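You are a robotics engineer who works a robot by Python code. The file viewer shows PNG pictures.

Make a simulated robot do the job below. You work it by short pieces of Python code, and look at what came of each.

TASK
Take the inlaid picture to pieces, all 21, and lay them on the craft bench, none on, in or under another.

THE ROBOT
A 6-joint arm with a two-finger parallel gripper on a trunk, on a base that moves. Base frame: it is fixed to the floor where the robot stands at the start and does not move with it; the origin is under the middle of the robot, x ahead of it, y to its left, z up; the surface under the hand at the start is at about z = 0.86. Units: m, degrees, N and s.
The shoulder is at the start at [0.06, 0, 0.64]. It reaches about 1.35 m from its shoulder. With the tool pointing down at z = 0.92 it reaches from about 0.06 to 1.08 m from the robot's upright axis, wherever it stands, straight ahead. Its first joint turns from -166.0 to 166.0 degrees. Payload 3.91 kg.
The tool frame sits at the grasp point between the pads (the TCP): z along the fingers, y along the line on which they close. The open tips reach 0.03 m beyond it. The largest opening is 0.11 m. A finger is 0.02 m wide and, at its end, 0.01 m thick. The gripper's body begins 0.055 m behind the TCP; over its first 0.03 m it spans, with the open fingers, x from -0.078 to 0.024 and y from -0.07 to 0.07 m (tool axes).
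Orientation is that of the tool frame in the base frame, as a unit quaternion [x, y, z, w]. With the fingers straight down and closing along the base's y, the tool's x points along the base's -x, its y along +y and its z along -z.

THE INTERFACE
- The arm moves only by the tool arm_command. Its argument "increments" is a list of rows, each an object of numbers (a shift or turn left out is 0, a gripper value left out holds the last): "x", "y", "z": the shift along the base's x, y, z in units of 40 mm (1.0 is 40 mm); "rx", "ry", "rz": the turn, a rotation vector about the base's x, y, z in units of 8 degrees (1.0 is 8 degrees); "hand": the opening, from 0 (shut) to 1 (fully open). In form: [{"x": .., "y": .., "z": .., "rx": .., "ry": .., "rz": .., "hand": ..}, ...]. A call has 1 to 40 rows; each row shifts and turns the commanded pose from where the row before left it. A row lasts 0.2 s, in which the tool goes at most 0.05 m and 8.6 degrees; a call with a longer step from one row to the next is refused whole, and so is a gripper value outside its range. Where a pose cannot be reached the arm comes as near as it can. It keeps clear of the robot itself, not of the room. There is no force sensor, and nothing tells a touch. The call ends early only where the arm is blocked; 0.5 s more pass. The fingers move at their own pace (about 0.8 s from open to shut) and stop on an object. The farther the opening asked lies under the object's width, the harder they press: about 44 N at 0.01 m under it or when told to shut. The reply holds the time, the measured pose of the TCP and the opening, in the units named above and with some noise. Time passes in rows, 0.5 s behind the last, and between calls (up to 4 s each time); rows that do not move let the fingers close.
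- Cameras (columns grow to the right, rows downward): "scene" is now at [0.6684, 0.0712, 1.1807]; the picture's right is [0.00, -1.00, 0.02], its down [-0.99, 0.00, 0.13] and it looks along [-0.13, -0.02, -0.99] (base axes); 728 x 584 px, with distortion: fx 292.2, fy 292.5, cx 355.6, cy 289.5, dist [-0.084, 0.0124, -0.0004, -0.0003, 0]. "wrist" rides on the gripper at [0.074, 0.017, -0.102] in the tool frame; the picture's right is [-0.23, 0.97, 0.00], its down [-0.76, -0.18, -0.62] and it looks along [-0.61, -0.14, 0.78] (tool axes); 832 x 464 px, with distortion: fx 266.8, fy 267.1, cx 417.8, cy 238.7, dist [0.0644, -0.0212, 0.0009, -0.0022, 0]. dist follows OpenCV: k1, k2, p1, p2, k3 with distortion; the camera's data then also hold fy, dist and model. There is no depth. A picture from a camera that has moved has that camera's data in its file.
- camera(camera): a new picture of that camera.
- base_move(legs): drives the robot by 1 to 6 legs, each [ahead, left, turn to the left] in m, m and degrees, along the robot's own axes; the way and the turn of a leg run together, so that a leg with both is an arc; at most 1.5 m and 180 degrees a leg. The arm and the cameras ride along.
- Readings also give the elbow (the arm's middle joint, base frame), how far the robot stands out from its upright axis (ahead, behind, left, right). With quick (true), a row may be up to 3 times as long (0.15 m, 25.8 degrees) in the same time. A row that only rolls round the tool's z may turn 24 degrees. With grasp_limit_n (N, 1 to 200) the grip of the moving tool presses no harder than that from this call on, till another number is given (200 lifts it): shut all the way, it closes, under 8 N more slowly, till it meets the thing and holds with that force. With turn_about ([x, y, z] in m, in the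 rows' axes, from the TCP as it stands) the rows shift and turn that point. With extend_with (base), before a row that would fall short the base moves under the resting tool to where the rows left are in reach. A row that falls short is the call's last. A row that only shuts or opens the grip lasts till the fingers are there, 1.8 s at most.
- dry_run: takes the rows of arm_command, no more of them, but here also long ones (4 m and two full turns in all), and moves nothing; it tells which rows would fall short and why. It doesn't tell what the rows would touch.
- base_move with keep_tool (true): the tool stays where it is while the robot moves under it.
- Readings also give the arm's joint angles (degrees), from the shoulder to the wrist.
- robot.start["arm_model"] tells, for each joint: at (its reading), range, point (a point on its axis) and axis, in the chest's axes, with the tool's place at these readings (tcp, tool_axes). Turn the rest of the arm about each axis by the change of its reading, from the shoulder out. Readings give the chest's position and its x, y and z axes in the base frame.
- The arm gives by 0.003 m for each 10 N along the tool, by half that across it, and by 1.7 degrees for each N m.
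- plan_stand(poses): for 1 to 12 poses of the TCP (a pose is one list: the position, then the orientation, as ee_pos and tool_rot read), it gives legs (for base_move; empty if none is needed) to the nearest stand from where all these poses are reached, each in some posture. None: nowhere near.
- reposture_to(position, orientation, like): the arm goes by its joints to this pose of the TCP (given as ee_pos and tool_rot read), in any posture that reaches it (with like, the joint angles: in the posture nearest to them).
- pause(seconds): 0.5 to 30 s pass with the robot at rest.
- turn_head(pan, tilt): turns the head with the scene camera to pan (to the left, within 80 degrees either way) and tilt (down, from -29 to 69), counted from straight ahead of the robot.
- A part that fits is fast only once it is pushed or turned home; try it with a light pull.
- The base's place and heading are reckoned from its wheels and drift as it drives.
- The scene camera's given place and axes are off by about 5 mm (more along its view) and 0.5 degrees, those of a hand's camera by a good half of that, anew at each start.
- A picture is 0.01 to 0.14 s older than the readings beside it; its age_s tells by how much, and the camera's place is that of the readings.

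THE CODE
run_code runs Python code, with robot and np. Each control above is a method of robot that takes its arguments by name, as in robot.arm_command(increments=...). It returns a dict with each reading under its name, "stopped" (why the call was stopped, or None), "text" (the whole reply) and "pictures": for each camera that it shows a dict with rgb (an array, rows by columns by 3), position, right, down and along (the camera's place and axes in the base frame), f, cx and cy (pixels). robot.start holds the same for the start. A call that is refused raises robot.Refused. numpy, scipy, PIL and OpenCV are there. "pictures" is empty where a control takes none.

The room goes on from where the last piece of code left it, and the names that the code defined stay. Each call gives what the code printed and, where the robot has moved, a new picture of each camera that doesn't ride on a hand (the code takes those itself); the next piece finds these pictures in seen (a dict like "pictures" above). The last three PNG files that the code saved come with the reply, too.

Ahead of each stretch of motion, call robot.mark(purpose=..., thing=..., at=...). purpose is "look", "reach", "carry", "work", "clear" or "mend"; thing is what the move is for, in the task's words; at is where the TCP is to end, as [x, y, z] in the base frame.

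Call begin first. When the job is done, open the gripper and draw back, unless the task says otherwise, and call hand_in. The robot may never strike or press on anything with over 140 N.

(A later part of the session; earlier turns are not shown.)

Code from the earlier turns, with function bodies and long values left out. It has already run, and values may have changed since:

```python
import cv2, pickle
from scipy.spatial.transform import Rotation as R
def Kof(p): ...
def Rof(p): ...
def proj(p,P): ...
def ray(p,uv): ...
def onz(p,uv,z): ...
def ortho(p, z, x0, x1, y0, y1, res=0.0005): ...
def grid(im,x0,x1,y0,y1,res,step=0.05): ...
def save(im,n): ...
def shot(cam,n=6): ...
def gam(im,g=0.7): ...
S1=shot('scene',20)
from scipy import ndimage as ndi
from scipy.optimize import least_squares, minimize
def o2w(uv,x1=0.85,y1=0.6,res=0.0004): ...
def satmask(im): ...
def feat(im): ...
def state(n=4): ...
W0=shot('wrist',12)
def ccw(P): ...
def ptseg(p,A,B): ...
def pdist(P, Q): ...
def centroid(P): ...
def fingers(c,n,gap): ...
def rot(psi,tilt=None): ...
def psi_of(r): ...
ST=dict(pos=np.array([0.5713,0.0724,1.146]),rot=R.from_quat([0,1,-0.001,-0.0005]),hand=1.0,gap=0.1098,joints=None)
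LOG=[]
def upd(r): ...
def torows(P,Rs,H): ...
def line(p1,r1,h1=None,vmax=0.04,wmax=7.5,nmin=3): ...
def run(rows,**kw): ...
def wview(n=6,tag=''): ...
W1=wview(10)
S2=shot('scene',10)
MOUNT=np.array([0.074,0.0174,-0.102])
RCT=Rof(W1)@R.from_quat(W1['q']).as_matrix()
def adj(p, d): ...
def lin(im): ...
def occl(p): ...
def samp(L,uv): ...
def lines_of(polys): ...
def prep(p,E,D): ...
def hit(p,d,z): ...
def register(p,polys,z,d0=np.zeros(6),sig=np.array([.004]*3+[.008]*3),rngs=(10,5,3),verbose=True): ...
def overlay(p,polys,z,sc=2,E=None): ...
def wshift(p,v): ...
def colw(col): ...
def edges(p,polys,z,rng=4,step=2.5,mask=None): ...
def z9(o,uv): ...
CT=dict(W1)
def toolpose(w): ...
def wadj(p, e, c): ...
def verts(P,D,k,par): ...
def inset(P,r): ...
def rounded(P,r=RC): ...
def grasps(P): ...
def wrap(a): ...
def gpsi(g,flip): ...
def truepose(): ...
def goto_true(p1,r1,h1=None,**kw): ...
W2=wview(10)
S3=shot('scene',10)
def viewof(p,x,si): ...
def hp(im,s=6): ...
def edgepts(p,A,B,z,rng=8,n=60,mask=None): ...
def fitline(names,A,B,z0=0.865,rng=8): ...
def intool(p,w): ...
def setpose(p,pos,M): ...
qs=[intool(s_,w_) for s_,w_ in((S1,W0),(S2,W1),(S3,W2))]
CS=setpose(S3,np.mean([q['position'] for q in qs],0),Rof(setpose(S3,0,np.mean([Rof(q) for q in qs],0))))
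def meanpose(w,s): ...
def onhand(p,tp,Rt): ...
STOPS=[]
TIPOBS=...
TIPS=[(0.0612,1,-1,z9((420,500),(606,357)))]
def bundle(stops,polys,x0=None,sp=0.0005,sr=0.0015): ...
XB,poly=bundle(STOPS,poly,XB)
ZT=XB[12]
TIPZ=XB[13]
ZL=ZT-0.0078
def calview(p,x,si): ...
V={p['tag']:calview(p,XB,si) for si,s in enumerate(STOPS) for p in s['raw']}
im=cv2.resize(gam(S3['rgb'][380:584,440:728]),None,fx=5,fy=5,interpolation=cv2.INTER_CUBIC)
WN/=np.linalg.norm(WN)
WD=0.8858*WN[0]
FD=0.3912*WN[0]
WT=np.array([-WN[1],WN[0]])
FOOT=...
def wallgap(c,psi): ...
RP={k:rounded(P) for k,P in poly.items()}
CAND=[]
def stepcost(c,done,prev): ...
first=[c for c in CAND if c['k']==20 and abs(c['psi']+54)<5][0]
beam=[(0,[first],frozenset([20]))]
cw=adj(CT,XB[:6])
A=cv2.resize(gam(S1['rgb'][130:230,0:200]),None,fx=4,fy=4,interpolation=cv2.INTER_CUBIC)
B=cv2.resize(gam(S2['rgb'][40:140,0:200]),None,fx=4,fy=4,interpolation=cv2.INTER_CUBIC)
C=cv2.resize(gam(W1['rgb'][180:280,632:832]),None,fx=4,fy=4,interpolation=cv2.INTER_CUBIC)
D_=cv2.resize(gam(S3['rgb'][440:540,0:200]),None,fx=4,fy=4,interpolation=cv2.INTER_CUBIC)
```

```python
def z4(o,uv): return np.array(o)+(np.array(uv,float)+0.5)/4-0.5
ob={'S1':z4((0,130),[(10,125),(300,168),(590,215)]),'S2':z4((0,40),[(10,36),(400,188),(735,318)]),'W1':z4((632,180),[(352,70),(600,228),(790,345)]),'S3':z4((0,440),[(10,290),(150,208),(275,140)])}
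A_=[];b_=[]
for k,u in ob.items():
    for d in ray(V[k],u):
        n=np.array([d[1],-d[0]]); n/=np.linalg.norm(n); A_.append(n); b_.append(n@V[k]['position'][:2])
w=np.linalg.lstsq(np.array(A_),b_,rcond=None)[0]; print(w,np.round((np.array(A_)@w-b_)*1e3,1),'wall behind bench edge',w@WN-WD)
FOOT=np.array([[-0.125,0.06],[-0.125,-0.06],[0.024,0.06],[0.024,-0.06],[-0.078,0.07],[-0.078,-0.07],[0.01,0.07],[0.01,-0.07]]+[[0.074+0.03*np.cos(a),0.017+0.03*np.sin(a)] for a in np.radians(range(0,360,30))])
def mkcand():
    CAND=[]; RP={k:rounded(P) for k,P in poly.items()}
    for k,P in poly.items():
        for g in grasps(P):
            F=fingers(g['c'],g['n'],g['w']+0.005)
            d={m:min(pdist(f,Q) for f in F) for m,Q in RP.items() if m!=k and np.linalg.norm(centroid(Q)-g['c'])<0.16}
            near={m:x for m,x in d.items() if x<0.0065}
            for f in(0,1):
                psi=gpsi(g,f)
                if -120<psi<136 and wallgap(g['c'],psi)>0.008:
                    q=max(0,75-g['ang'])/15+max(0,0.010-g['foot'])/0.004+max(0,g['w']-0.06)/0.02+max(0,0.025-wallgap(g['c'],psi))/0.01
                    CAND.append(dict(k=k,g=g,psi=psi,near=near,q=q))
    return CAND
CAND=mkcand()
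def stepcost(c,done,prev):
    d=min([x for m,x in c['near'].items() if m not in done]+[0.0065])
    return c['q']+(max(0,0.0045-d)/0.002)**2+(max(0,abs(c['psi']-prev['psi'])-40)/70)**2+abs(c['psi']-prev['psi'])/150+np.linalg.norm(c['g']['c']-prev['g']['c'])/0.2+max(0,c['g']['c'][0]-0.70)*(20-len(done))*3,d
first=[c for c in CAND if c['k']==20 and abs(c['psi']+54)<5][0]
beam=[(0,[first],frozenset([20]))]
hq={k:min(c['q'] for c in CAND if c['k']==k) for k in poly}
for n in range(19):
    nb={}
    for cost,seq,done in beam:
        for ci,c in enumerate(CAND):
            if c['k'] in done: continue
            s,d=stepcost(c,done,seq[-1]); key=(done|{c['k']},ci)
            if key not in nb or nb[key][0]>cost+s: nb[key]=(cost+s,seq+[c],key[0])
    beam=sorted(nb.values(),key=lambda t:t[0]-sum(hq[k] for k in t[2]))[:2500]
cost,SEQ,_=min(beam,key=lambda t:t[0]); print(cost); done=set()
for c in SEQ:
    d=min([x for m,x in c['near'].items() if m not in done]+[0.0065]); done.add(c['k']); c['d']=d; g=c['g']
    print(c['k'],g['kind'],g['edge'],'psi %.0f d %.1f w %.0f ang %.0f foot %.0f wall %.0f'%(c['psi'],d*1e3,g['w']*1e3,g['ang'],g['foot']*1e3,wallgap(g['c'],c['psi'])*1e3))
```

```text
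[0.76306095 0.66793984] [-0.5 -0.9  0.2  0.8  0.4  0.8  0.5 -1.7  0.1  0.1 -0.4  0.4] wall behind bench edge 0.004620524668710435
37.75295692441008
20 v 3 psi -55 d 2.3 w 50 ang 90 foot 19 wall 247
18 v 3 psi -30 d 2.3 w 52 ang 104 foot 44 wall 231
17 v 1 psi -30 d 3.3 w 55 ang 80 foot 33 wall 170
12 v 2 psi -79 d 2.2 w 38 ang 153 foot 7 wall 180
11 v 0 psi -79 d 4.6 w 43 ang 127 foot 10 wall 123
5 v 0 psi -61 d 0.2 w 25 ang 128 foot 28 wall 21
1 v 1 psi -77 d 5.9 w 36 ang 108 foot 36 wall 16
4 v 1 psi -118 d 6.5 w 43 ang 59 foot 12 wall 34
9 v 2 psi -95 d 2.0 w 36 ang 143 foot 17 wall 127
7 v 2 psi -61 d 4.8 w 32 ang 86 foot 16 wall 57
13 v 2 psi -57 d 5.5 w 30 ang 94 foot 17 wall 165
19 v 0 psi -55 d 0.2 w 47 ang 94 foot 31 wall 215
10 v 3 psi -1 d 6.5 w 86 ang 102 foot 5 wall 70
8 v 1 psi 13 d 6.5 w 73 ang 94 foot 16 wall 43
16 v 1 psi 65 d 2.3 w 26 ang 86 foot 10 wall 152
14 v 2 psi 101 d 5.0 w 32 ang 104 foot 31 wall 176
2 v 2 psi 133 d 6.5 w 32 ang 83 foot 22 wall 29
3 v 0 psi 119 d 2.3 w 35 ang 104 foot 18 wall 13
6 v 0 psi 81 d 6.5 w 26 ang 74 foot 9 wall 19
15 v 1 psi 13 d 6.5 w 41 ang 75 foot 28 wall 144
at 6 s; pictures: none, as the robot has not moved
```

```python
def mkcand():
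    CAND=[]; RP={k:rounded(P) for k,P in poly.items()}
    for k,P in poly.items():
        for g0 in grasps(P):
          for o in((0,-0.004,0.004) if g0['kind']=='v' else (0,)):
            g=dict(g0); g['off']=o; g['c']=g0['c']+o*np.array([-g['n'][1],g['n'][0]])
            F=fingers(g['c'],g['n'],g['w']+0.005)
            d={m:min(pdist(f,Q) for f in F) for m,Q in RP.items() if m!=k and np.linalg.norm(centroid(Q)-g['c'])<0.16}
            near={m:x for m,x in d.items() if x<0.0065}
            for f in(0,1):
                psi=gpsi(g,f)
                if -120<psi<136 and wallgap(g['c'],psi)>0.008:
                    q=max(0,75-g['ang'])/15+max(0,0.010-g['foot'])/0.004+max(0,g['w']-0.06)/0.02+max(0,0.025-wallgap(g['c'],psi))/0.01+(0.8 if o else 0)
                    CAND.append(dict(k=k,g=g,psi=psi,near=near,q=q))
    return CAND
CAND=mkcand(); BY={k:[c for c in CAND if c['k']==k] for k in poly}
BY[20]=[c for c in BY[20] if abs(c['psi']+54)<5 and c['g']['off']==0]
cen={k:centroid(P) for k,P in poly.items()}
def evalseq(order,full=False):
    done=set(); prev=None; tot=0
    for n,k in enumerate(order):
        cur=[]
        for c in BY[k]:
            d=min([x for m,x in c['near'].items() if m not in done]+[0.0065])
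            s=c['q']+(max(0,0.0045-d)/0.0019)**2+(max(0,0.0018-d)/0.001)**2
            if prev is None: cur.append((s,c['psi'],[c]))
            else:
                b_=min(((p[0]+(max(0,abs(c['psi']-p[1])-40)/90)**2+abs(c['psi']-p[1])/150,p) for p in prev),key=lambda t:t[0])
                cur.append((b_[0]+s,c['psi'],b_[1][2]+[c] if full else None))
        if n: tot+=float(np.hypot(*(cen[k]-cen[order[n-1]])))/0.15
        tot+=(cen[k][0]-0.6)*(19-n)*0.25
        prev=cur; done.add(k)
    b_=min(prev,key=lambda t:t[0]); return (b_[0]+tot,b_[2]) if full else b_[0]+tot
import random,math
best=None
for seed in range(4):
    random.seed(seed); order=[20,18,17,12,13,16,19,15,14,10,9,11,7,8,6,5,4,1,2,3]; cur=evalseq(order); N=14000
    for it in range(N):
        T=1.0*(1-it/N)+0.02; o=order[:]; i,j=random.sample(range(1,20),2); u=random.random()
        if u<0.5: o.insert(j,o.pop(i))
        elif u<0.75: o[i],o[j]=o[j],o[i]
        else: i,j=min(i,j),max(i,j); o[i:j+1]=o[i:j+1][::-1]
        e=evalseq(o)
        if e<cur or random.random()<math.exp((cur-e)/T): order,cur=o,e
        if best is None or cur<best[0]: best=(cur,order)
    print(cur,order)
cost,SEQ=evalseq(best[1],True); done=set()
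for c in SEQ:
    d=min([x for m,x in c['near'].items() if m not in done]+[0.0065]); done.add(c['k']); c['d']=d; g=c['g']
    print(c['k'],g['kind'],g['edge'],'off',g['off'],'psi %.0f d %.1f w %.0f ang %.0f foot %.0f wall %.0f'%(c['psi'],d*1e3,g['w']*1e3,g['ang'],g['foot']*1e3,wallgap(g['c'],c['psi'])*1e3))
```

```text
34.23380151804922 [20, 17, 18, 19, 16, 9, 11, 12, 13, 10, 15, 14, 5, 4, 1, 7, 2, 3, 6, 8]
34.23380151804922 [20, 17, 18, 19, 16, 9, 11, 12, 13, 10, 15, 14, 5, 4, 1, 7, 2, 3, 6, 8]
34.28228578487369 [20, 17, 18, 19, 16, 9, 11, 12, 13, 10, 15, 14, 5, 1, 4, 7, 2, 3, 6, 8]
34.476534110304506 [20, 17, 18, 19, 9, 11, 12, 13, 10, 16, 14, 5, 4, 1, 7, 2, 3, 6, 8, 15]
20 v 3 off 0 psi -55 d 2.3 w 50 ang 90 foot 19 wall 247
17 v 1 off 0 psi -30 d 2.3 w 55 ang 80 foot 33 wall 170
18 v 3 off 0 psi -30 d 6.5 w 52 ang 104 foot 44 wall 231
19 v 0 off 0.004 psi -55 d 4.2 w 47 ang 94 foot 31 wall 217
16 v 1 off 0 psi -115 d 2.3 w 26 ang 86 foot 10 wall 187
9 v 2 off 0 psi -95 d 2.0 w 36 ang 143 foot 17 wall 127
11 v 1 off -0.004 psi -115 d 4.3 w 41 ang 92 foot 15 wall 109
12 v 2 off 0 psi -79 d 6.5 w 38 ang 153 foot 7 wall 180
13 v 2 off 0 psi -57 d 6.5 w 30 ang 94 foot 17 wall 165
10 v 3 off 0 psi -1 d 6.5 w 86 ang 102 foot 5 wall 70
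15 v 1 off 0.004 psi 13 d 5.0 w 41 ang 75 foot 28 wall 148
14 v 2 off 0 psi 101 d 6.5 w 32 ang 104 foot 31 wall 176
5 v 0 off -0.004 psi 119 d 1.2 w 25 ang 128 foot 28 wall 46
4 v 0 off 0 psi 134 d 6.5 w 49 ang 48 foot 14 wall 42
1 v 1 off 0 psi 103 d 6.5 w 36 ang 108 foot 36 wall 19
7 v 2 off 0 psi 119 d 4.8 w 32 ang 86 foot 16 wall 83
2 v 2 off 0 psi 133 d 6.5 w 32 ang 83 foot 22 wall 29
3 v 0 off 0 psi 119 d 2.3 w 35 ang 104 foot 18 wall 13
6 v 0 off 0 psi 81 d 2.3 w 26 ang 74 foot 9 wall 19
8 p 100 off 0 psi 83 d 6.5 w 43 ang 180 foot 20 wall 67
at 6 s; pictures: none, as the robot has not moved
```

```python
cs=adj(CS,XB[6:12])
for uv in[(606,357),(612,420),(620,600),(628,745),(480,325),(370,300),(290,312),(255,360),(215,480),(185,620),(168,745)]:
    d=ray(cs,[z9((420,500),uv)])[0]; p=cs['position']+d*(-0.0097-cs['position'][0])/d[0]; print(uv,'y-gap/2 %.1f  above tip %.1f'%((p[1]-0.0306)*1e3,(TIPZ-p[2])*1e3))
# frame outline
fr=onz(V['S1'],proj(V['S1'],[[0.0,0,0]])*0+np.array([[170+40/4,95+355/4],[170+683/4,95+42/4],[170+952/4,95+1325/4],[170+272/4,95+1297/4]]),ZL)[:,:2]; FRAME=ccw(fr); print(FRAME)
def placed_poly(P,c,dpsi,q): 
    M=R.from_euler('z',dpsi,degrees=True).as_matrix()[:2,:2]; return (P-c)@M.T+q
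def layout(SEQ,start=0,fixed=None):
    put=dict(fixed or {}); res=0.002
    x0,y0,nx,ny=0.3,-0.6,350,450
    def rast(Q,m): cv2.fillPoly(m,[np.round(np.c_[(Q[:,1]-y0)/res,(Q[:,0]-x0)/res]*16).astype(np.int32)],1,cv2.LINE_8,4)
    for n in range(start,len(SEQ)):
        c=SEQ[n]; g=c['g']; P=rounded(poly[c['k']]); nxt=SEQ[n+1]['psi'] if n+1<len(SEQ) else c['psi']
        m=np.zeros((nx,ny),np.uint8)
        for Q in put.values(): rast(Q,m)
        dt=ndi.distance_transform_edt(1-m)*res if put else np.full(m.shape,1.0)
        m2=np.zeros_like(m); rast(FRAME,m2); df=ndi.distance_transform_edt(1-m2)*res
        U,Vv=np.meshgrid(np.arange(FD+0.04,WD-0.06,0.005),np.arange(-0.55,0.12,0.005),indexing='ij'); Qs=U.reshape(-1,1)*WN+Vv.reshape(-1,1)*WT
        def look(D,pts):
            X=Qs[:,None]+pts[None]; i=np.clip(np.round((X[...,0]-x0)/res).astype(int),0,nx-1); j=np.clip(np.round((X[...,1]-y0)/res).astype(int),0,ny-1); return D[i,j].min(1)
        def dense(Q): return np.concatenate([np.linspace(Q[i],Q[(i+1)%len(Q)],max(1,int(np.linalg.norm(Q[i]-Q[(i+1)%len(Q)])/0.005)+1),endpoint=False) for i in range(len(Q))])
        best=None
        for fr_ in(0,0.25,0.5,0.75):
            dpsi=(nxt-c['psi'])*fr_; psi=c['psi']+dpsi
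            pp=dense(placed_poly(P,g['c'],dpsi,0)); ff=np.concatenate([dense(placed_poly(f,g['c'],dpsi,0)) for f in fingers(g['c'],g['n'],g['w']+0.016)])
            ok=(look(dt,pp)>0.022)&(look(dt,ff)>0.008)&(look(df,pp)>0.035)&(look(df,ff)>0.02)
            ok&=(Qs@WN+(pp@WN).min()>FD+0.045)&(Qs@WN+(pp@WN).max()<WD-0.04)&(Qs@WN+(FOOT@rot(psi).as_matrix()[:2,:2].T@WN).max()<WD-0.035)
            cc=Qs+placed_poly(cen[c['k']][None],g['c'],dpsi,0)
            cost=-(cc@WT)+0.12*(cc@WN)+0.02*abs(fr_-0.5)*abs(nxt-c['psi'])/60; cost[~ok]=9
            i=cost.argmin()
            if best is None or cost[i]<best[0]: best=(cost[i],Qs[i],dpsi)
        c['place']=best[1]; c['dpsi']=best[2]; put[c['k']]=placed_poly(P,g['c'],best[2],best[1])
    return put
PUT=layout(SEQ)
def drawplan(PUT):
    im=np.full((700,1150,3),230,np.uint8); f=lambda Q: np.round(np.c_[(0.6-Q[:,1])*1000,(1.0-Q[:,0])*1000]).astype(np.int32)
    for D in(FD,WD): cv2.polylines(im,[f(np.array([WN*D+WT*0.5,WN*D-WT*0.7]))],False,(0,0,0),2)
    cv2.polylines(im,[f(FRAME)],True,(150,90,30),2)
    for n,c in enumerate(SEQ):
        k=c['k']; g=c['g']
        for Q in(rounded(poly[k]),PUT[k]): cv2.fillPoly(im,[f(Q)],(120,190,150)); cv2.putText(im,str(k),tuple((f(centroid(Q)[None])[0]+[-8,5]).tolist()),0,0.45,(0,0,0),1)
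        for F in fingers(g['c'],g['n'],g['w']+0.002): cv2.polylines(im,[f(placed_poly(F,g['c'],c['dpsi'],c['place']))],True,(255,0,0),1)
    return im
save(drawplan(PUT),'a.png')
for c in SEQ: print(c['k'],np.round(c['place'],3),round(c['psi']+c['dpsi']))
```

```text
(606, 357) y-gap/2 1.1  above tip -0.0
(612, 420) y-gap/2 0.9  above tip 1.9
(620, 600) y-gap/2 0.8  above tip 7.1
(628, 745) y-gap/2 0.7  above tip 10.9
(480, 325) y-gap/2 4.6  above tip 0.1
(370, 300) y-gap/2 7.7  above tip 0.3
(290, 312) y-gap/2 9.9  above tip 1.5
(255, 360) y-gap/2 10.7  above tip 3.4
(215, 480) y-gap/2 11.4  above tip 7.3
(185, 620) y-gap/2 11.7  above tip 11.5
(168, 745) y-gap/2 11.7  above tip 14.7
[[0.38594655 0.43157115]
 [0.44404355 0.17084323]
 [0.79957822 0.25334899]
 [0.73917955 0.51042412]]
20 [0.486 0.062] -36
17 [0.535 0.128] -30
18 [0.612 0.122] -30
19 [0.704 0.175] -55
16 [0.592 0.067] -105
9 [0.763 0.079] -95
11 [0.538 0.031] -97
12 [0.471 0.008] -73
13 [0.677 0.048] -15
10 [ 0.643 -0.015] 6
15 [0.715 0.009] 79
14 [ 0.586 -0.036] 110
5 [ 0.499 -0.113] 119
4 [ 0.707 -0.053] 111
1 [ 0.78  -0.009] 115
7 [ 0.552 -0.098] 126
2 [ 0.636 -0.108] 126
3 [ 0.771 -0.072] 91
6 [ 0.539 -0.162] 82
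8 [ 0.599 -0.181] 83
at 6 s; pictures: a.png
```

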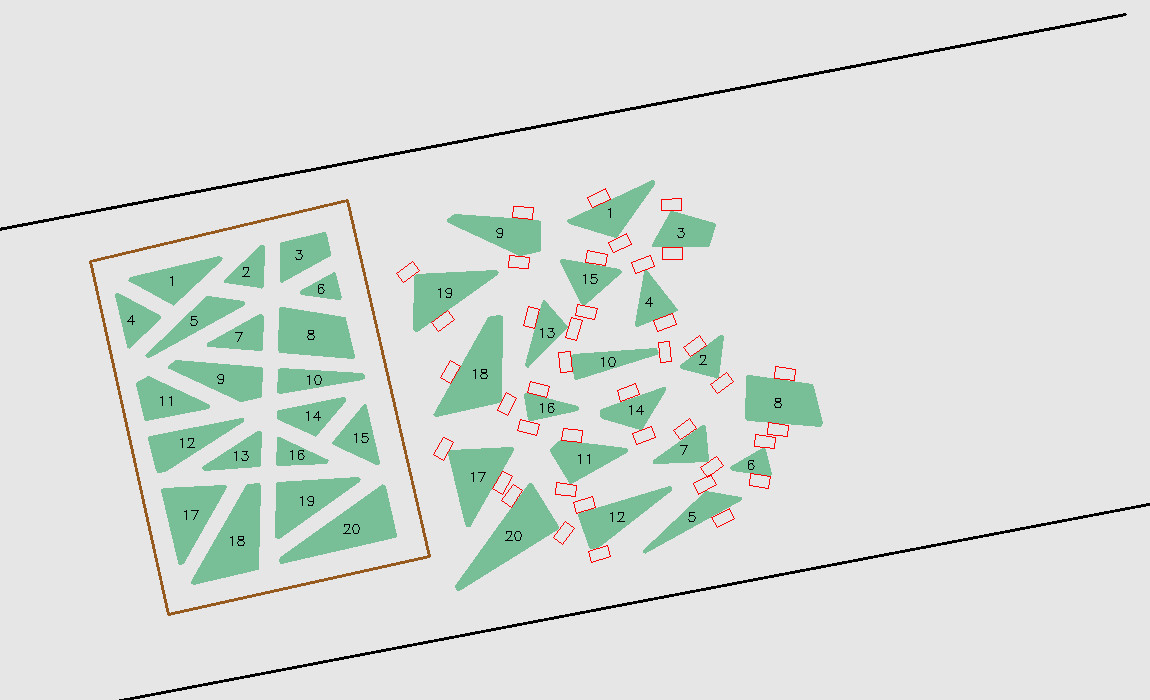

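```python
LEFT=set(poly)
def look(tag,n=5):
    w=shot('wrist',n); s=shot('scene',n)
    w.update(cam='w',tag='W'+tag,ee=np.array(LOG[-1]['ee_pos']),q=np.array(LOG[-1]['tool_rot']),gap=LOG[-1]['finger_gap']); s.update(cam='s',tag='S'+tag,gap=w['gap'])
    tp,Rt,ps=meanpose(w,s)
    return dict(c=tp,Rt=Rt,raw=[onhand(w,tp,Rt),onhand(s,tp,Rt)],ps=ps,tag=tag)
_occl=occl
def occl(p):
    m=_occl(p)
    if p['cam']=='s' and 'gap' in p:
        c=adj(CS,XB[6:12]); g=p['gap']/2
        for s in(-1,1):
            pts=np.array([[x,s*(g+t),z] for x in(-0.011,0.011) for t in(-0.001,0.014) for z in(0.030,0.0)]); u=proj(c,pts); u=u[u[:,0]>-5000]
            if len(u)>2:
                mm=np.zeros_like(m); cv2.fillConvexPoly(mm,cv2.convexHull(np.round(u).astype(np.int32)),1); m|=cv2.dilate(mm,np.ones((9,9),np.uint8))
    return m
def cal(p,st,e): return wadj(adj(p,XB[0:6] if p['cam']=='w' else XB[6:12]),e,st['c'])
def locate(st,ks=None,rngs=(7,3,2),e0=None,verbose=True):
    ks=LEFT if ks is None else ks
    polys={k:poly[k] for k in ks if np.linalg.norm(cen[k]-st['c'][:2])<0.2}; D=lines_of(polys)
    sig=np.array([.002,.002,.0008,.002,.002,.004]); e=np.zeros(6) if e0 is None else e0.copy()
    for rng in rngs:
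        Es=[edges(cal(p,st,e),polys,ZT,rng,step=3) for p in st['raw']]
        Os=[(p,prep(p,E,D)) for p,E in zip(st['raw'],Es) if len(E)]
        f=lambda x: np.r_[np.concatenate([((hit(cal(p,st,x),O['d'],ZT)-O['m'])*O['n']).sum(1)*O['sc'] for p,O in Os]),x/sig*1.5]
        e=least_squares(f,e,loss='soft_l1',f_scale=0.4,x_scale=sig).x
    st['e']=e; st['E']=Es; st['views']=list(zip(st['raw'],Es)); st['cal']=[cal(p,st,e) for p in st['raw']]
    st['tp']=st['c']+e[:3]; st['R']=R.from_rotvec(e[3:])*R.from_matrix(st['Rt']); st['Os']=Os
    if verbose: print('locate',st['tag'],[len(E) for E in Es],'mad %.2f'%np.median(abs(f(e)[:-6])),np.round(e[:3]*1e3,1),np.round(np.degrees(e[3:]),2))
    return st
def edgeres(st,k):
    out={}
    for p,O in st['Os']:
        r=((hit(cal(p,st,st['e']),O['d'],ZT)-O['m'])*O['n']).sum(1)
        for i in range(len(poly[k])):
            m=np.array([kk==(k,i) for kk in O['keys']])
            if m.sum()>2: out[p['cam']+str(i)]=round(float(np.median(r[m]))*1e3,2)
    return out
def rel_line(st,p1,r1,h1=None,**kw):
    ST['pos']=st['tp'].copy(); ST['rot']=st['R']; return line(p1,r1,h1,**kw)
def gripz(): return ZL+TIPZ+0.0013
def report(st,c):
    g=c['g']; tip=st['tp']+st['R'].apply([0,0,TIPZ]); d=tip[:2]-g['c']; t=np.array([-g['n'][1],g['n'][0]])
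    print('tip err along n %.1f, across %.1f, above face %.1f mm; yaw err %.2f tilt %.2f'%(d@g['n']*1e3,d@t*1e3,(tip[2]-ZL)*1e3,wrap(psi_of(st['R'])-c['psi']),np.degrees(np.arccos(-st['R'].apply([0,0,1])[2]))),edgeres(st,c['k']))
def pair(st,name='a.png',ov=True):
    ims=[]
    for j,p in enumerate(st.get('cal',st['raw'])):
        im=overlay(p,{k:poly[k] for k in LEFT} if ov else {},ZT,2)
        ims.append(im[0:700,380:1300] if j==0 else im[468:1168,656:1456])
    save(np.hstack(ims),name)
c=SEQ[0]; g=c['g']
st=locate(look('20h')); report(st,c)
robot.mark(purpose='reach',thing='dark blue piece of the inlaid picture',at=[*map(float,g['c']),float(gripz())])
r=run(rel_line(st,[*g['c'],gripz()],rot(c['psi']),(g['w']+0.0052)/0.11,nmin=5)[:])
st2=locate(look('20d'),e0=st['e']); report(st2,c); pair(st2)
```

```text
locate 20h [537, 527] mad 0.09 [-0.7 -0.8  0.2] [ 0.04  0.13 -0.05]
tip err along n 0.0, across -1.4, above face 34.2 mm; yaw err -0.01 tilt 0.40 {'w1': 0.5, 'w3': -0.1, 's1': -0.04}
t 7.9 [0.4853, 0.2193, 0.9132] [0.457, 0.889, 0.001, 0.0] psi -54.4 gap 0.0561 [-27.3, -10.3, 0.0, 117.0, 0.1, 73.2, 81.7]
locate 20d [547, 438] mad 0.29 [-0.7 -0.6 -0. ] [0.   0.04 0.02]
tip err along n -0.9, across 0.5, above face 1.7 mm; yaw err 0.07 tilt 0.12 {'w1': 0.51, 'w3': -0.17}
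at 8 s; pictures: scene, a.png
```

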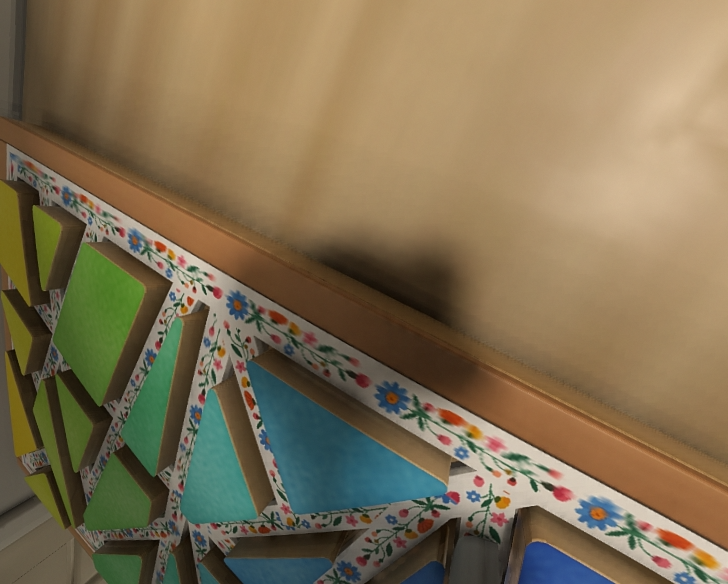

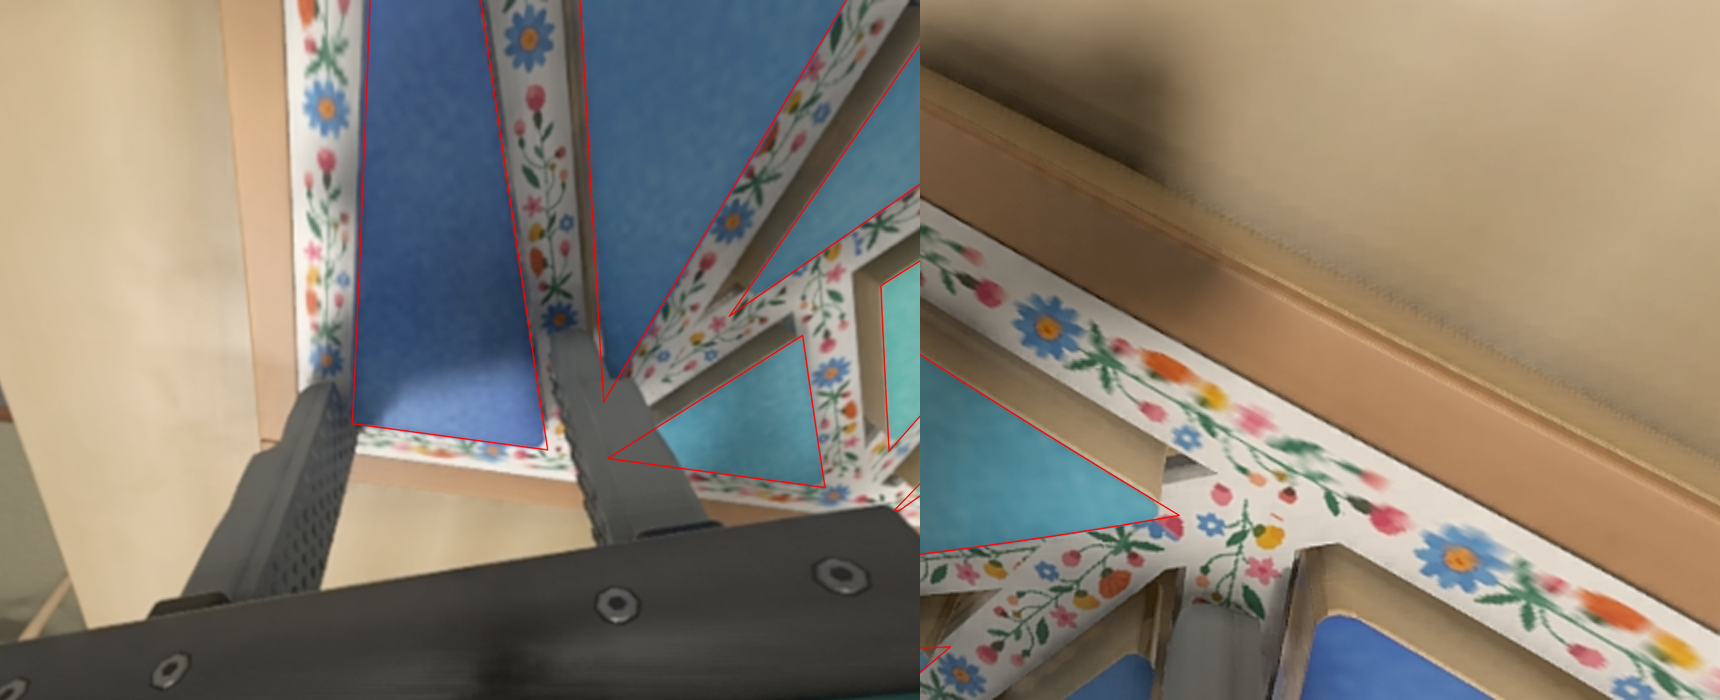

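```python
r=run([dict(hand=(g['w']-0.012)/0.11)],grasp_limit_n=20); print('planned width',g['w'])
st3=locate(look('20c'),e0=st2['e']); report(st3,c)
if abs(r['finger_gap']-g['w'])<0.005:
    robot.mark(purpose='carry',thing='dark blue piece',at=[*map(float,c['place']),0.90])
    r=run(rel_line(st3,st3['tp']+[0,0,0.045],st3['R'],vmax=0.015))
    LEFT.discard(20)
    st4=locate(look('20l'),e0=st2['e'])
    save(cv2.resize(gam(st4['raw'][0]['rgb'][0:300,200:650]),None,fx=3.5,fy=3.5,interpolation=cv2.INTER_CUBIC),'a.png')
    save(cv2.resize(gam(st4['raw'][1]['rgb'][350:584,400:728]),None,fx=4,fy=4,interpolation=cv2.INTER_CUBIC),'b.png')
```

```text
t 9.1 [0.4854, 0.219, 0.9131] [0.457, 0.889, -0.001, -0.001] psi -54.4 gap 0.0496 [-27.3, -10.3, 0.0, 116.9, 0.1, 73.3, 81.7]
planned width 0.05022728080340728
locate 20c [553, 437] mad 0.29 [-0.5 -0.1  0.5] [0.03 0.03 0.08]
tip err along n -0.5, across 0.9, above face 1.8 mm; yaw err 0.14 tilt 0.20 {'w1': 0.12, 'w3': 0.6}
t 10.7 [0.4851, 0.2194, 0.9582] [0.457, 0.889, -0.001, -0.001] psi -54.4 gap 0.0496 [-27.3, -11.0, 0.0, 112.8, 0.1, 78.2, 81.7]
locate 20l [481, 515] mad 0.15 [-0.3 -0.5  0.6] [0.03 0.18 0.01]
at 11 s; pictures: scene, a.png, b.png
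```

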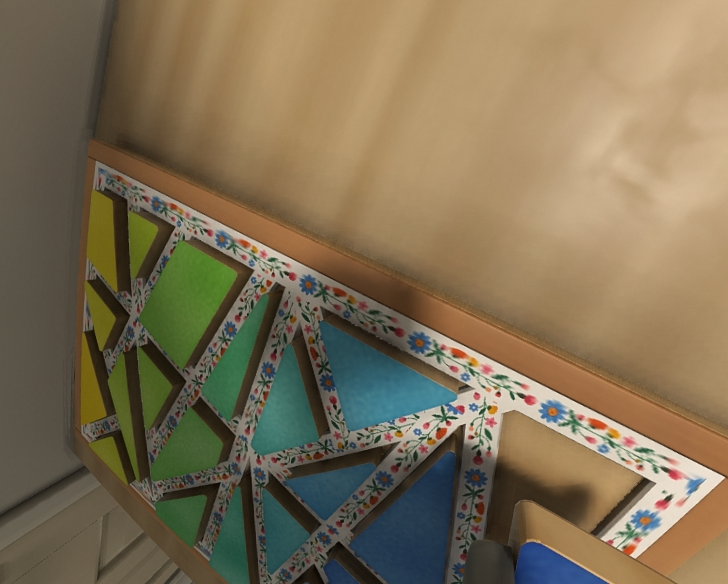

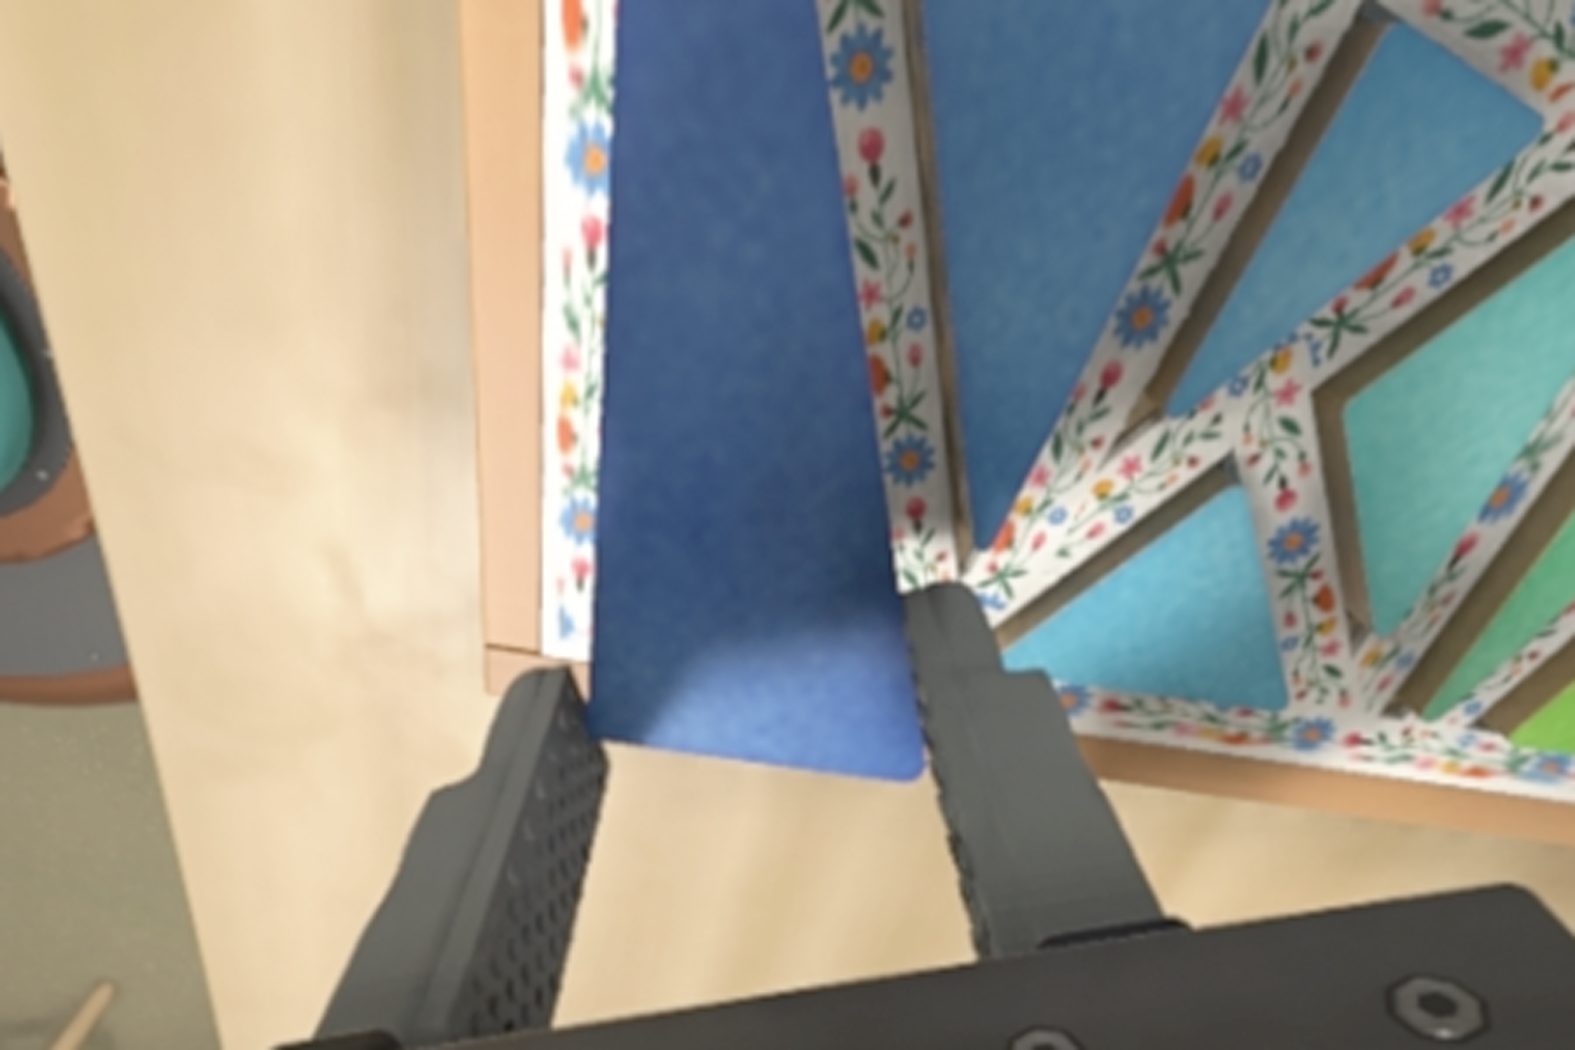

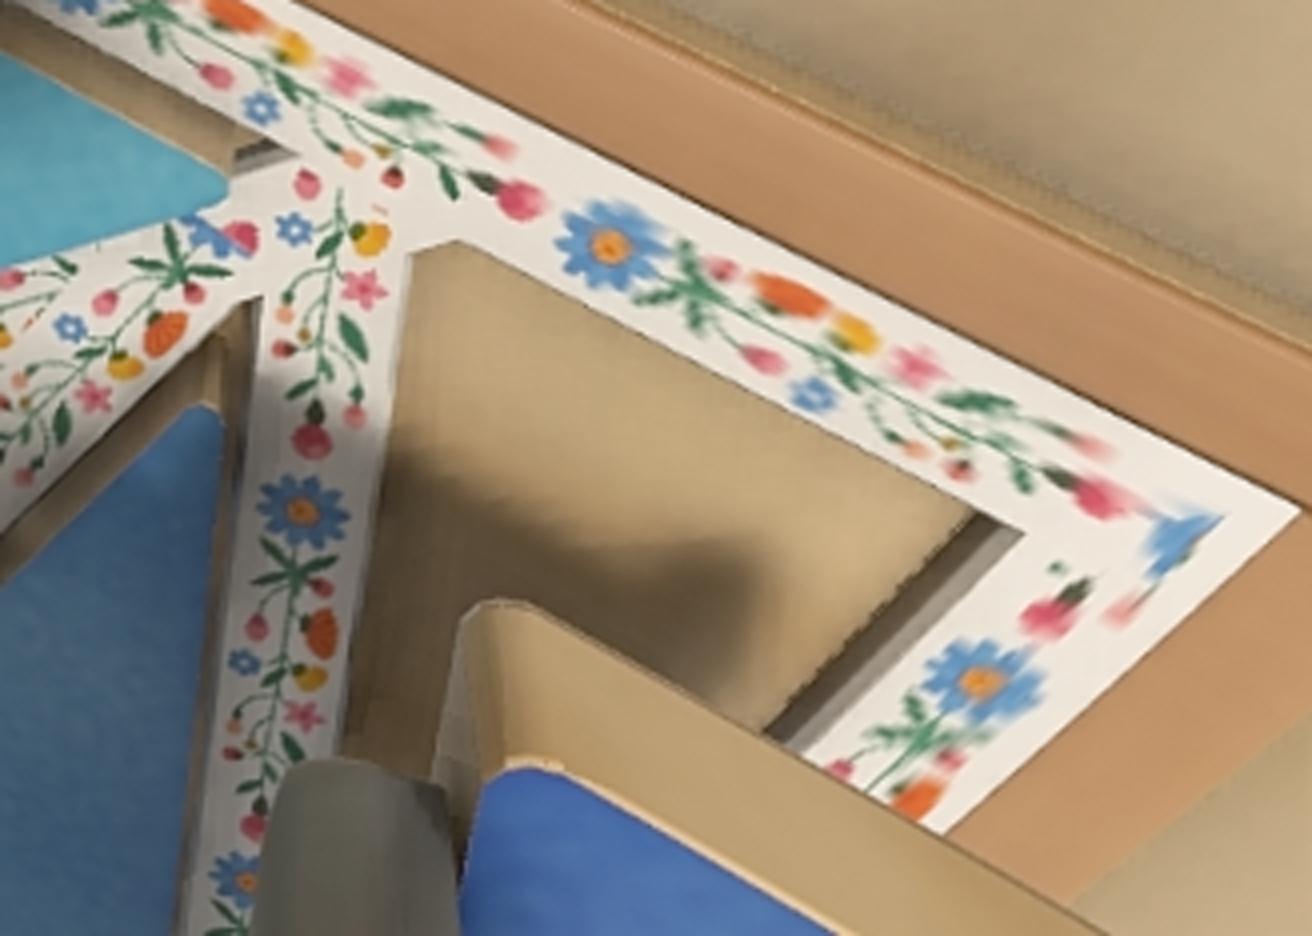

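```python
sc=st4['cal'][1]; lift=st4['tp']-st3['tp']; print(lift)
P=poly[20]; print(P)
def planehit(p,uv,A,n):
    d=ray(p,uv); t=((A-p['position'][:2])@n)/(d[:,:2]@n); return p['position']+d*t[:,None]
A,B=P[2],P[3]; t=(B-A)/np.linalg.norm(B-A); n=np.array([t[1],-t[0]]); print('edge len',np.linalg.norm(B-A),n)
for name,uv in(('top',[(600,795),(700,857),(800,917)]),('bottom',[(600,648),(800,762),(1000,882)])):
    print(name,np.round(planehit(sc,z4((400,350),uv),A+lift[:2],n)[:,2]-lift[2]-ZT,4))
# socket wall next to edge 1
A,B=P[1],P[2]; t=(B-A)/np.linalg.norm(B-A); n=np.array([t[1],-t[0]])
top=onz(sc,z4((400,350),[(1022,533),(900,652),(810,745)]),ZL); print('rim outside of piece',(top[:,:2]-A)@n)
for off in(0.0005,0.001,0.0015):
    print(off,'chamfer foot',np.round(planehit(sc,z4((400,350),[(995,525),(880,640),(790,733)]),A+n*off,n)[:,2]-ZL,4),'floor',np.round(planehit(sc,z4((400,350),[(975,515),(860,630),(770,722)]),A+n*off,n)[:,2]-ZL,4))
save(cv2.resize(gam(st4['raw'][1]['rgb'][440:584,580:728],0.6),None,fx=8,fy=8,interpolation=cv2.INTER_CUBIC),'b.png')
save(cv2.resize(gam(st2['raw'][1]['rgb'][100:330,0:300],0.6),None,fx=5,fy=5,interpolation=cv2.INTER_CUBIC),'a.png')
```

```text
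[-5.38020210e-05  2.32052242e-04  4.52275509e-02]
[[0.44260695 0.32055504]
 [0.4364121  0.32101392]
 [0.46356105 0.20357692]
 [0.51700249 0.21620085]]
edge len 0.054912211506110274 [ 0.22989303 -0.9732159 ]
top [-0.0001  0.0002  0.0003]
bottom [-0.0117 -0.0114 -0.0109]
rim outside of piece [0.00180384 0.00156728 0.00191107]
0.0005 chamfer foot [-0.0009 -0.0011 -0.0008] floor [-0.0031 -0.0034 -0.0033]
0.001 chamfer foot [-0.0015 -0.0017 -0.0014] floor [-0.0037 -0.004  -0.0039]
0.0015 chamfer foot [-0.0021 -0.0023 -0.002 ] floor [-0.0043 -0.0046 -0.0045]
at 11 s; pictures: b.png, a.png
```

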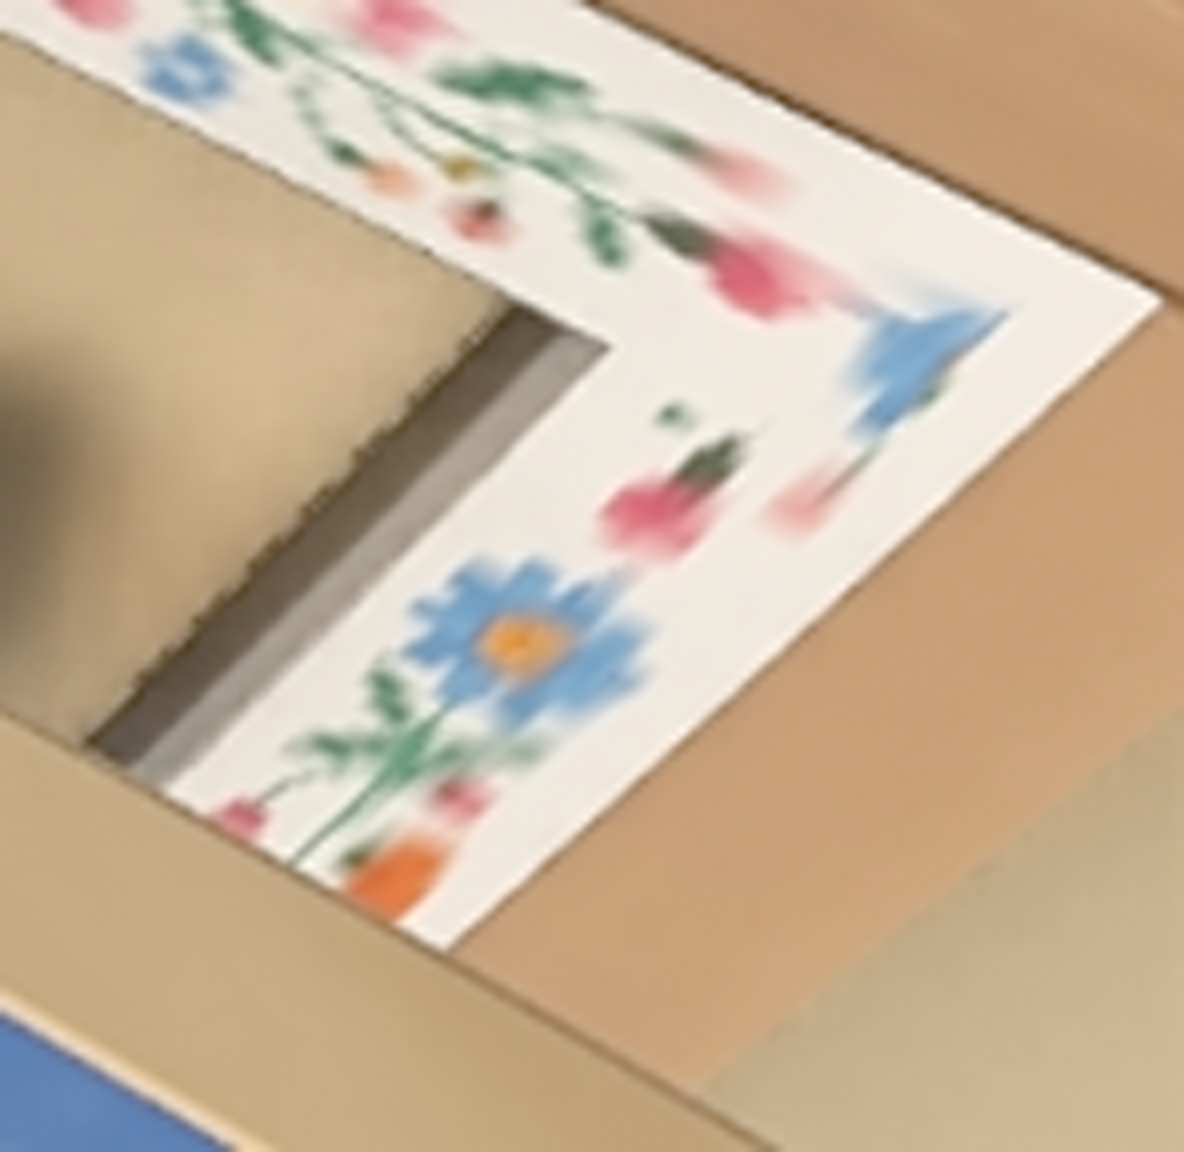

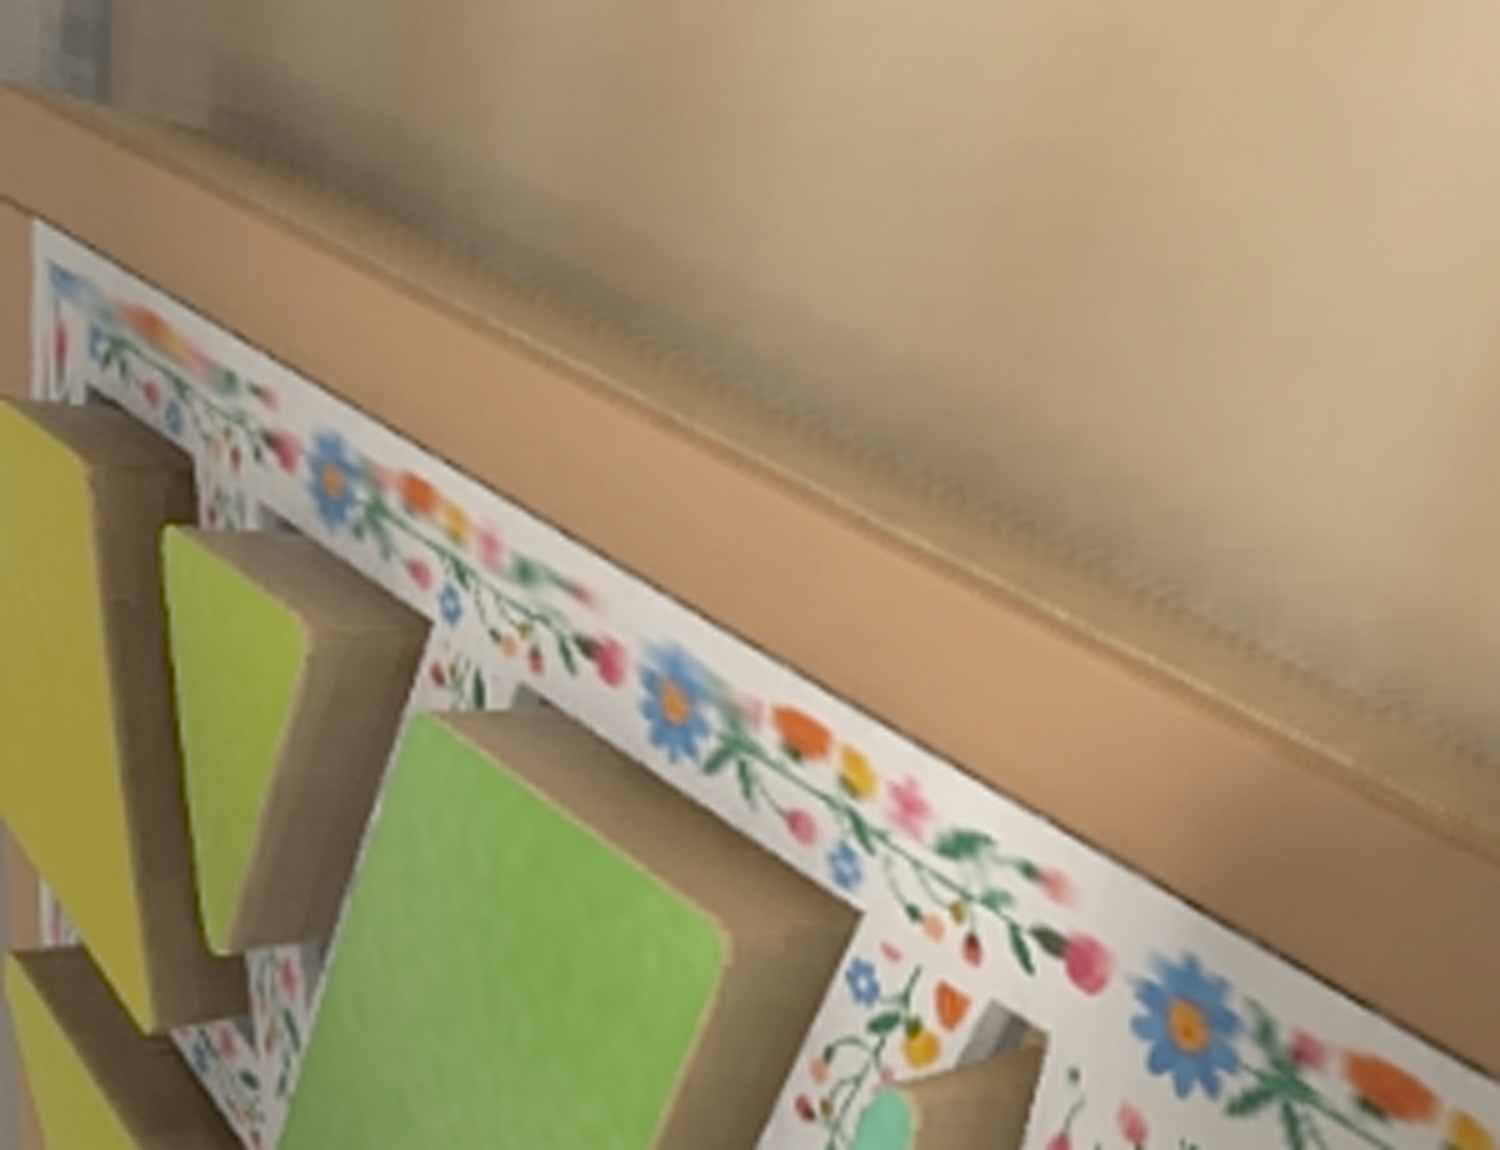

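```python
def z5(o,uv): return np.array(o)+(np.array(uv,float)+0.5)/5-0.5
sc=st2['cal'][1]
top=onz(sc,z5((0,100),[(300,233),(700,447),(1100,660),(1450,848)]),ZL); print(top)
t=top[-1,:2]-top[0,:2]; t/=np.linalg.norm(t); n=np.array([t[1],-t[0]])
print('rim foot',planehit(sc,z5((0,100),[(700,425),(1100,635),(1400,800)]),top[0,:2],n)[:,2]-ZL)
print('bottom',planehit(sc,z5((0,100),[(210,130),(480,265),(800,420),(1200,620),(1450,745)]),top[0,:2],n)[:,2]-ZL)
# bench grain: photo-consistency over height
def hp2(im):
    l=np.log(im.astype(np.float32).mean(2)+1); return cv2.GaussianBlur(l,(0,0),2)-cv2.GaussianBlur(l,(0,0),10)
b=(0.56,0.72,0.04,0.14)
for z in np.arange(0.85,0.8801,0.003):
    o=[]
    for pa,pb in((st2['cal'][1],V['S1']),(V['S3'],V['S1']),(V['S3'],V['S2']),(st2['cal'][1],st4['cal'][1]),(V['W1'],V['S1'])):
        A=hp2(ortho(pa,z,*b))[20:-20,20:-20].ravel(); B=hp2(ortho(pb,z,*b))[20:-20,20:-20].ravel(); o.append(round(float(np.corrcoef(A,B)[0,1]),3))
    print(round(z,4),o)
save(cv2.resize(gam(S1['rgb'][380:440,370:430],0.7),None,fx=12,fy=12,interpolation=cv2.INTER_CUBIC),'b.png')
im=cv2.resize(gam(st2['raw'][1]['rgb'][100:200,0:140],0.7),None,fx=10,fy=10,interpolation=cv2.INTER_CUBIC); save(np.clip((im.astype(float)-90)*2.2,0,255).astype(np.uint8),'a.png')
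```

```text
[[0.73201603 0.23785173 0.88246929]
 [0.67083426 0.22384835 0.88246929]
 [0.62952311 0.21438742 0.88246929]
 [0.60234866 0.20830477 0.88246929]]
rim foot [-0.00441561 -0.00442518 -0.00317741]
bottom [-0.01569209 -0.0160456  -0.01768332 -0.01784655 -0.0179835 ]
0.85 [0.029, 0.054, -0.024, -0.0, 0.016]
0.853 [0.012, 0.017, -0.022, -0.0, 0.061]
0.856 [0.016, -0.045, -0.021, 0.0, 0.104]
0.859 [0.008, -0.118, -0.019, 0.0, 0.135]
0.862 [-0.024, -0.154, -0.018, -0.0, 0.142]
0.865 [-0.036, -0.117, -0.016, -0.001, 0.125]
0.868 [-0.021, -0.034, -0.015, -0.002, 0.094]
0.871 [-0.016, 0.039, -0.014, -0.002, 0.065]
0.874 [-0.026, 0.069, -0.013, -0.003, 0.044]
0.877 [-0.026, 0.056, -0.011, -0.003, 0.039]
0.88 [-0.0, 0.028, -0.01, -0.003, 0.044]
at 11 s; pictures: b.png, a.png
```

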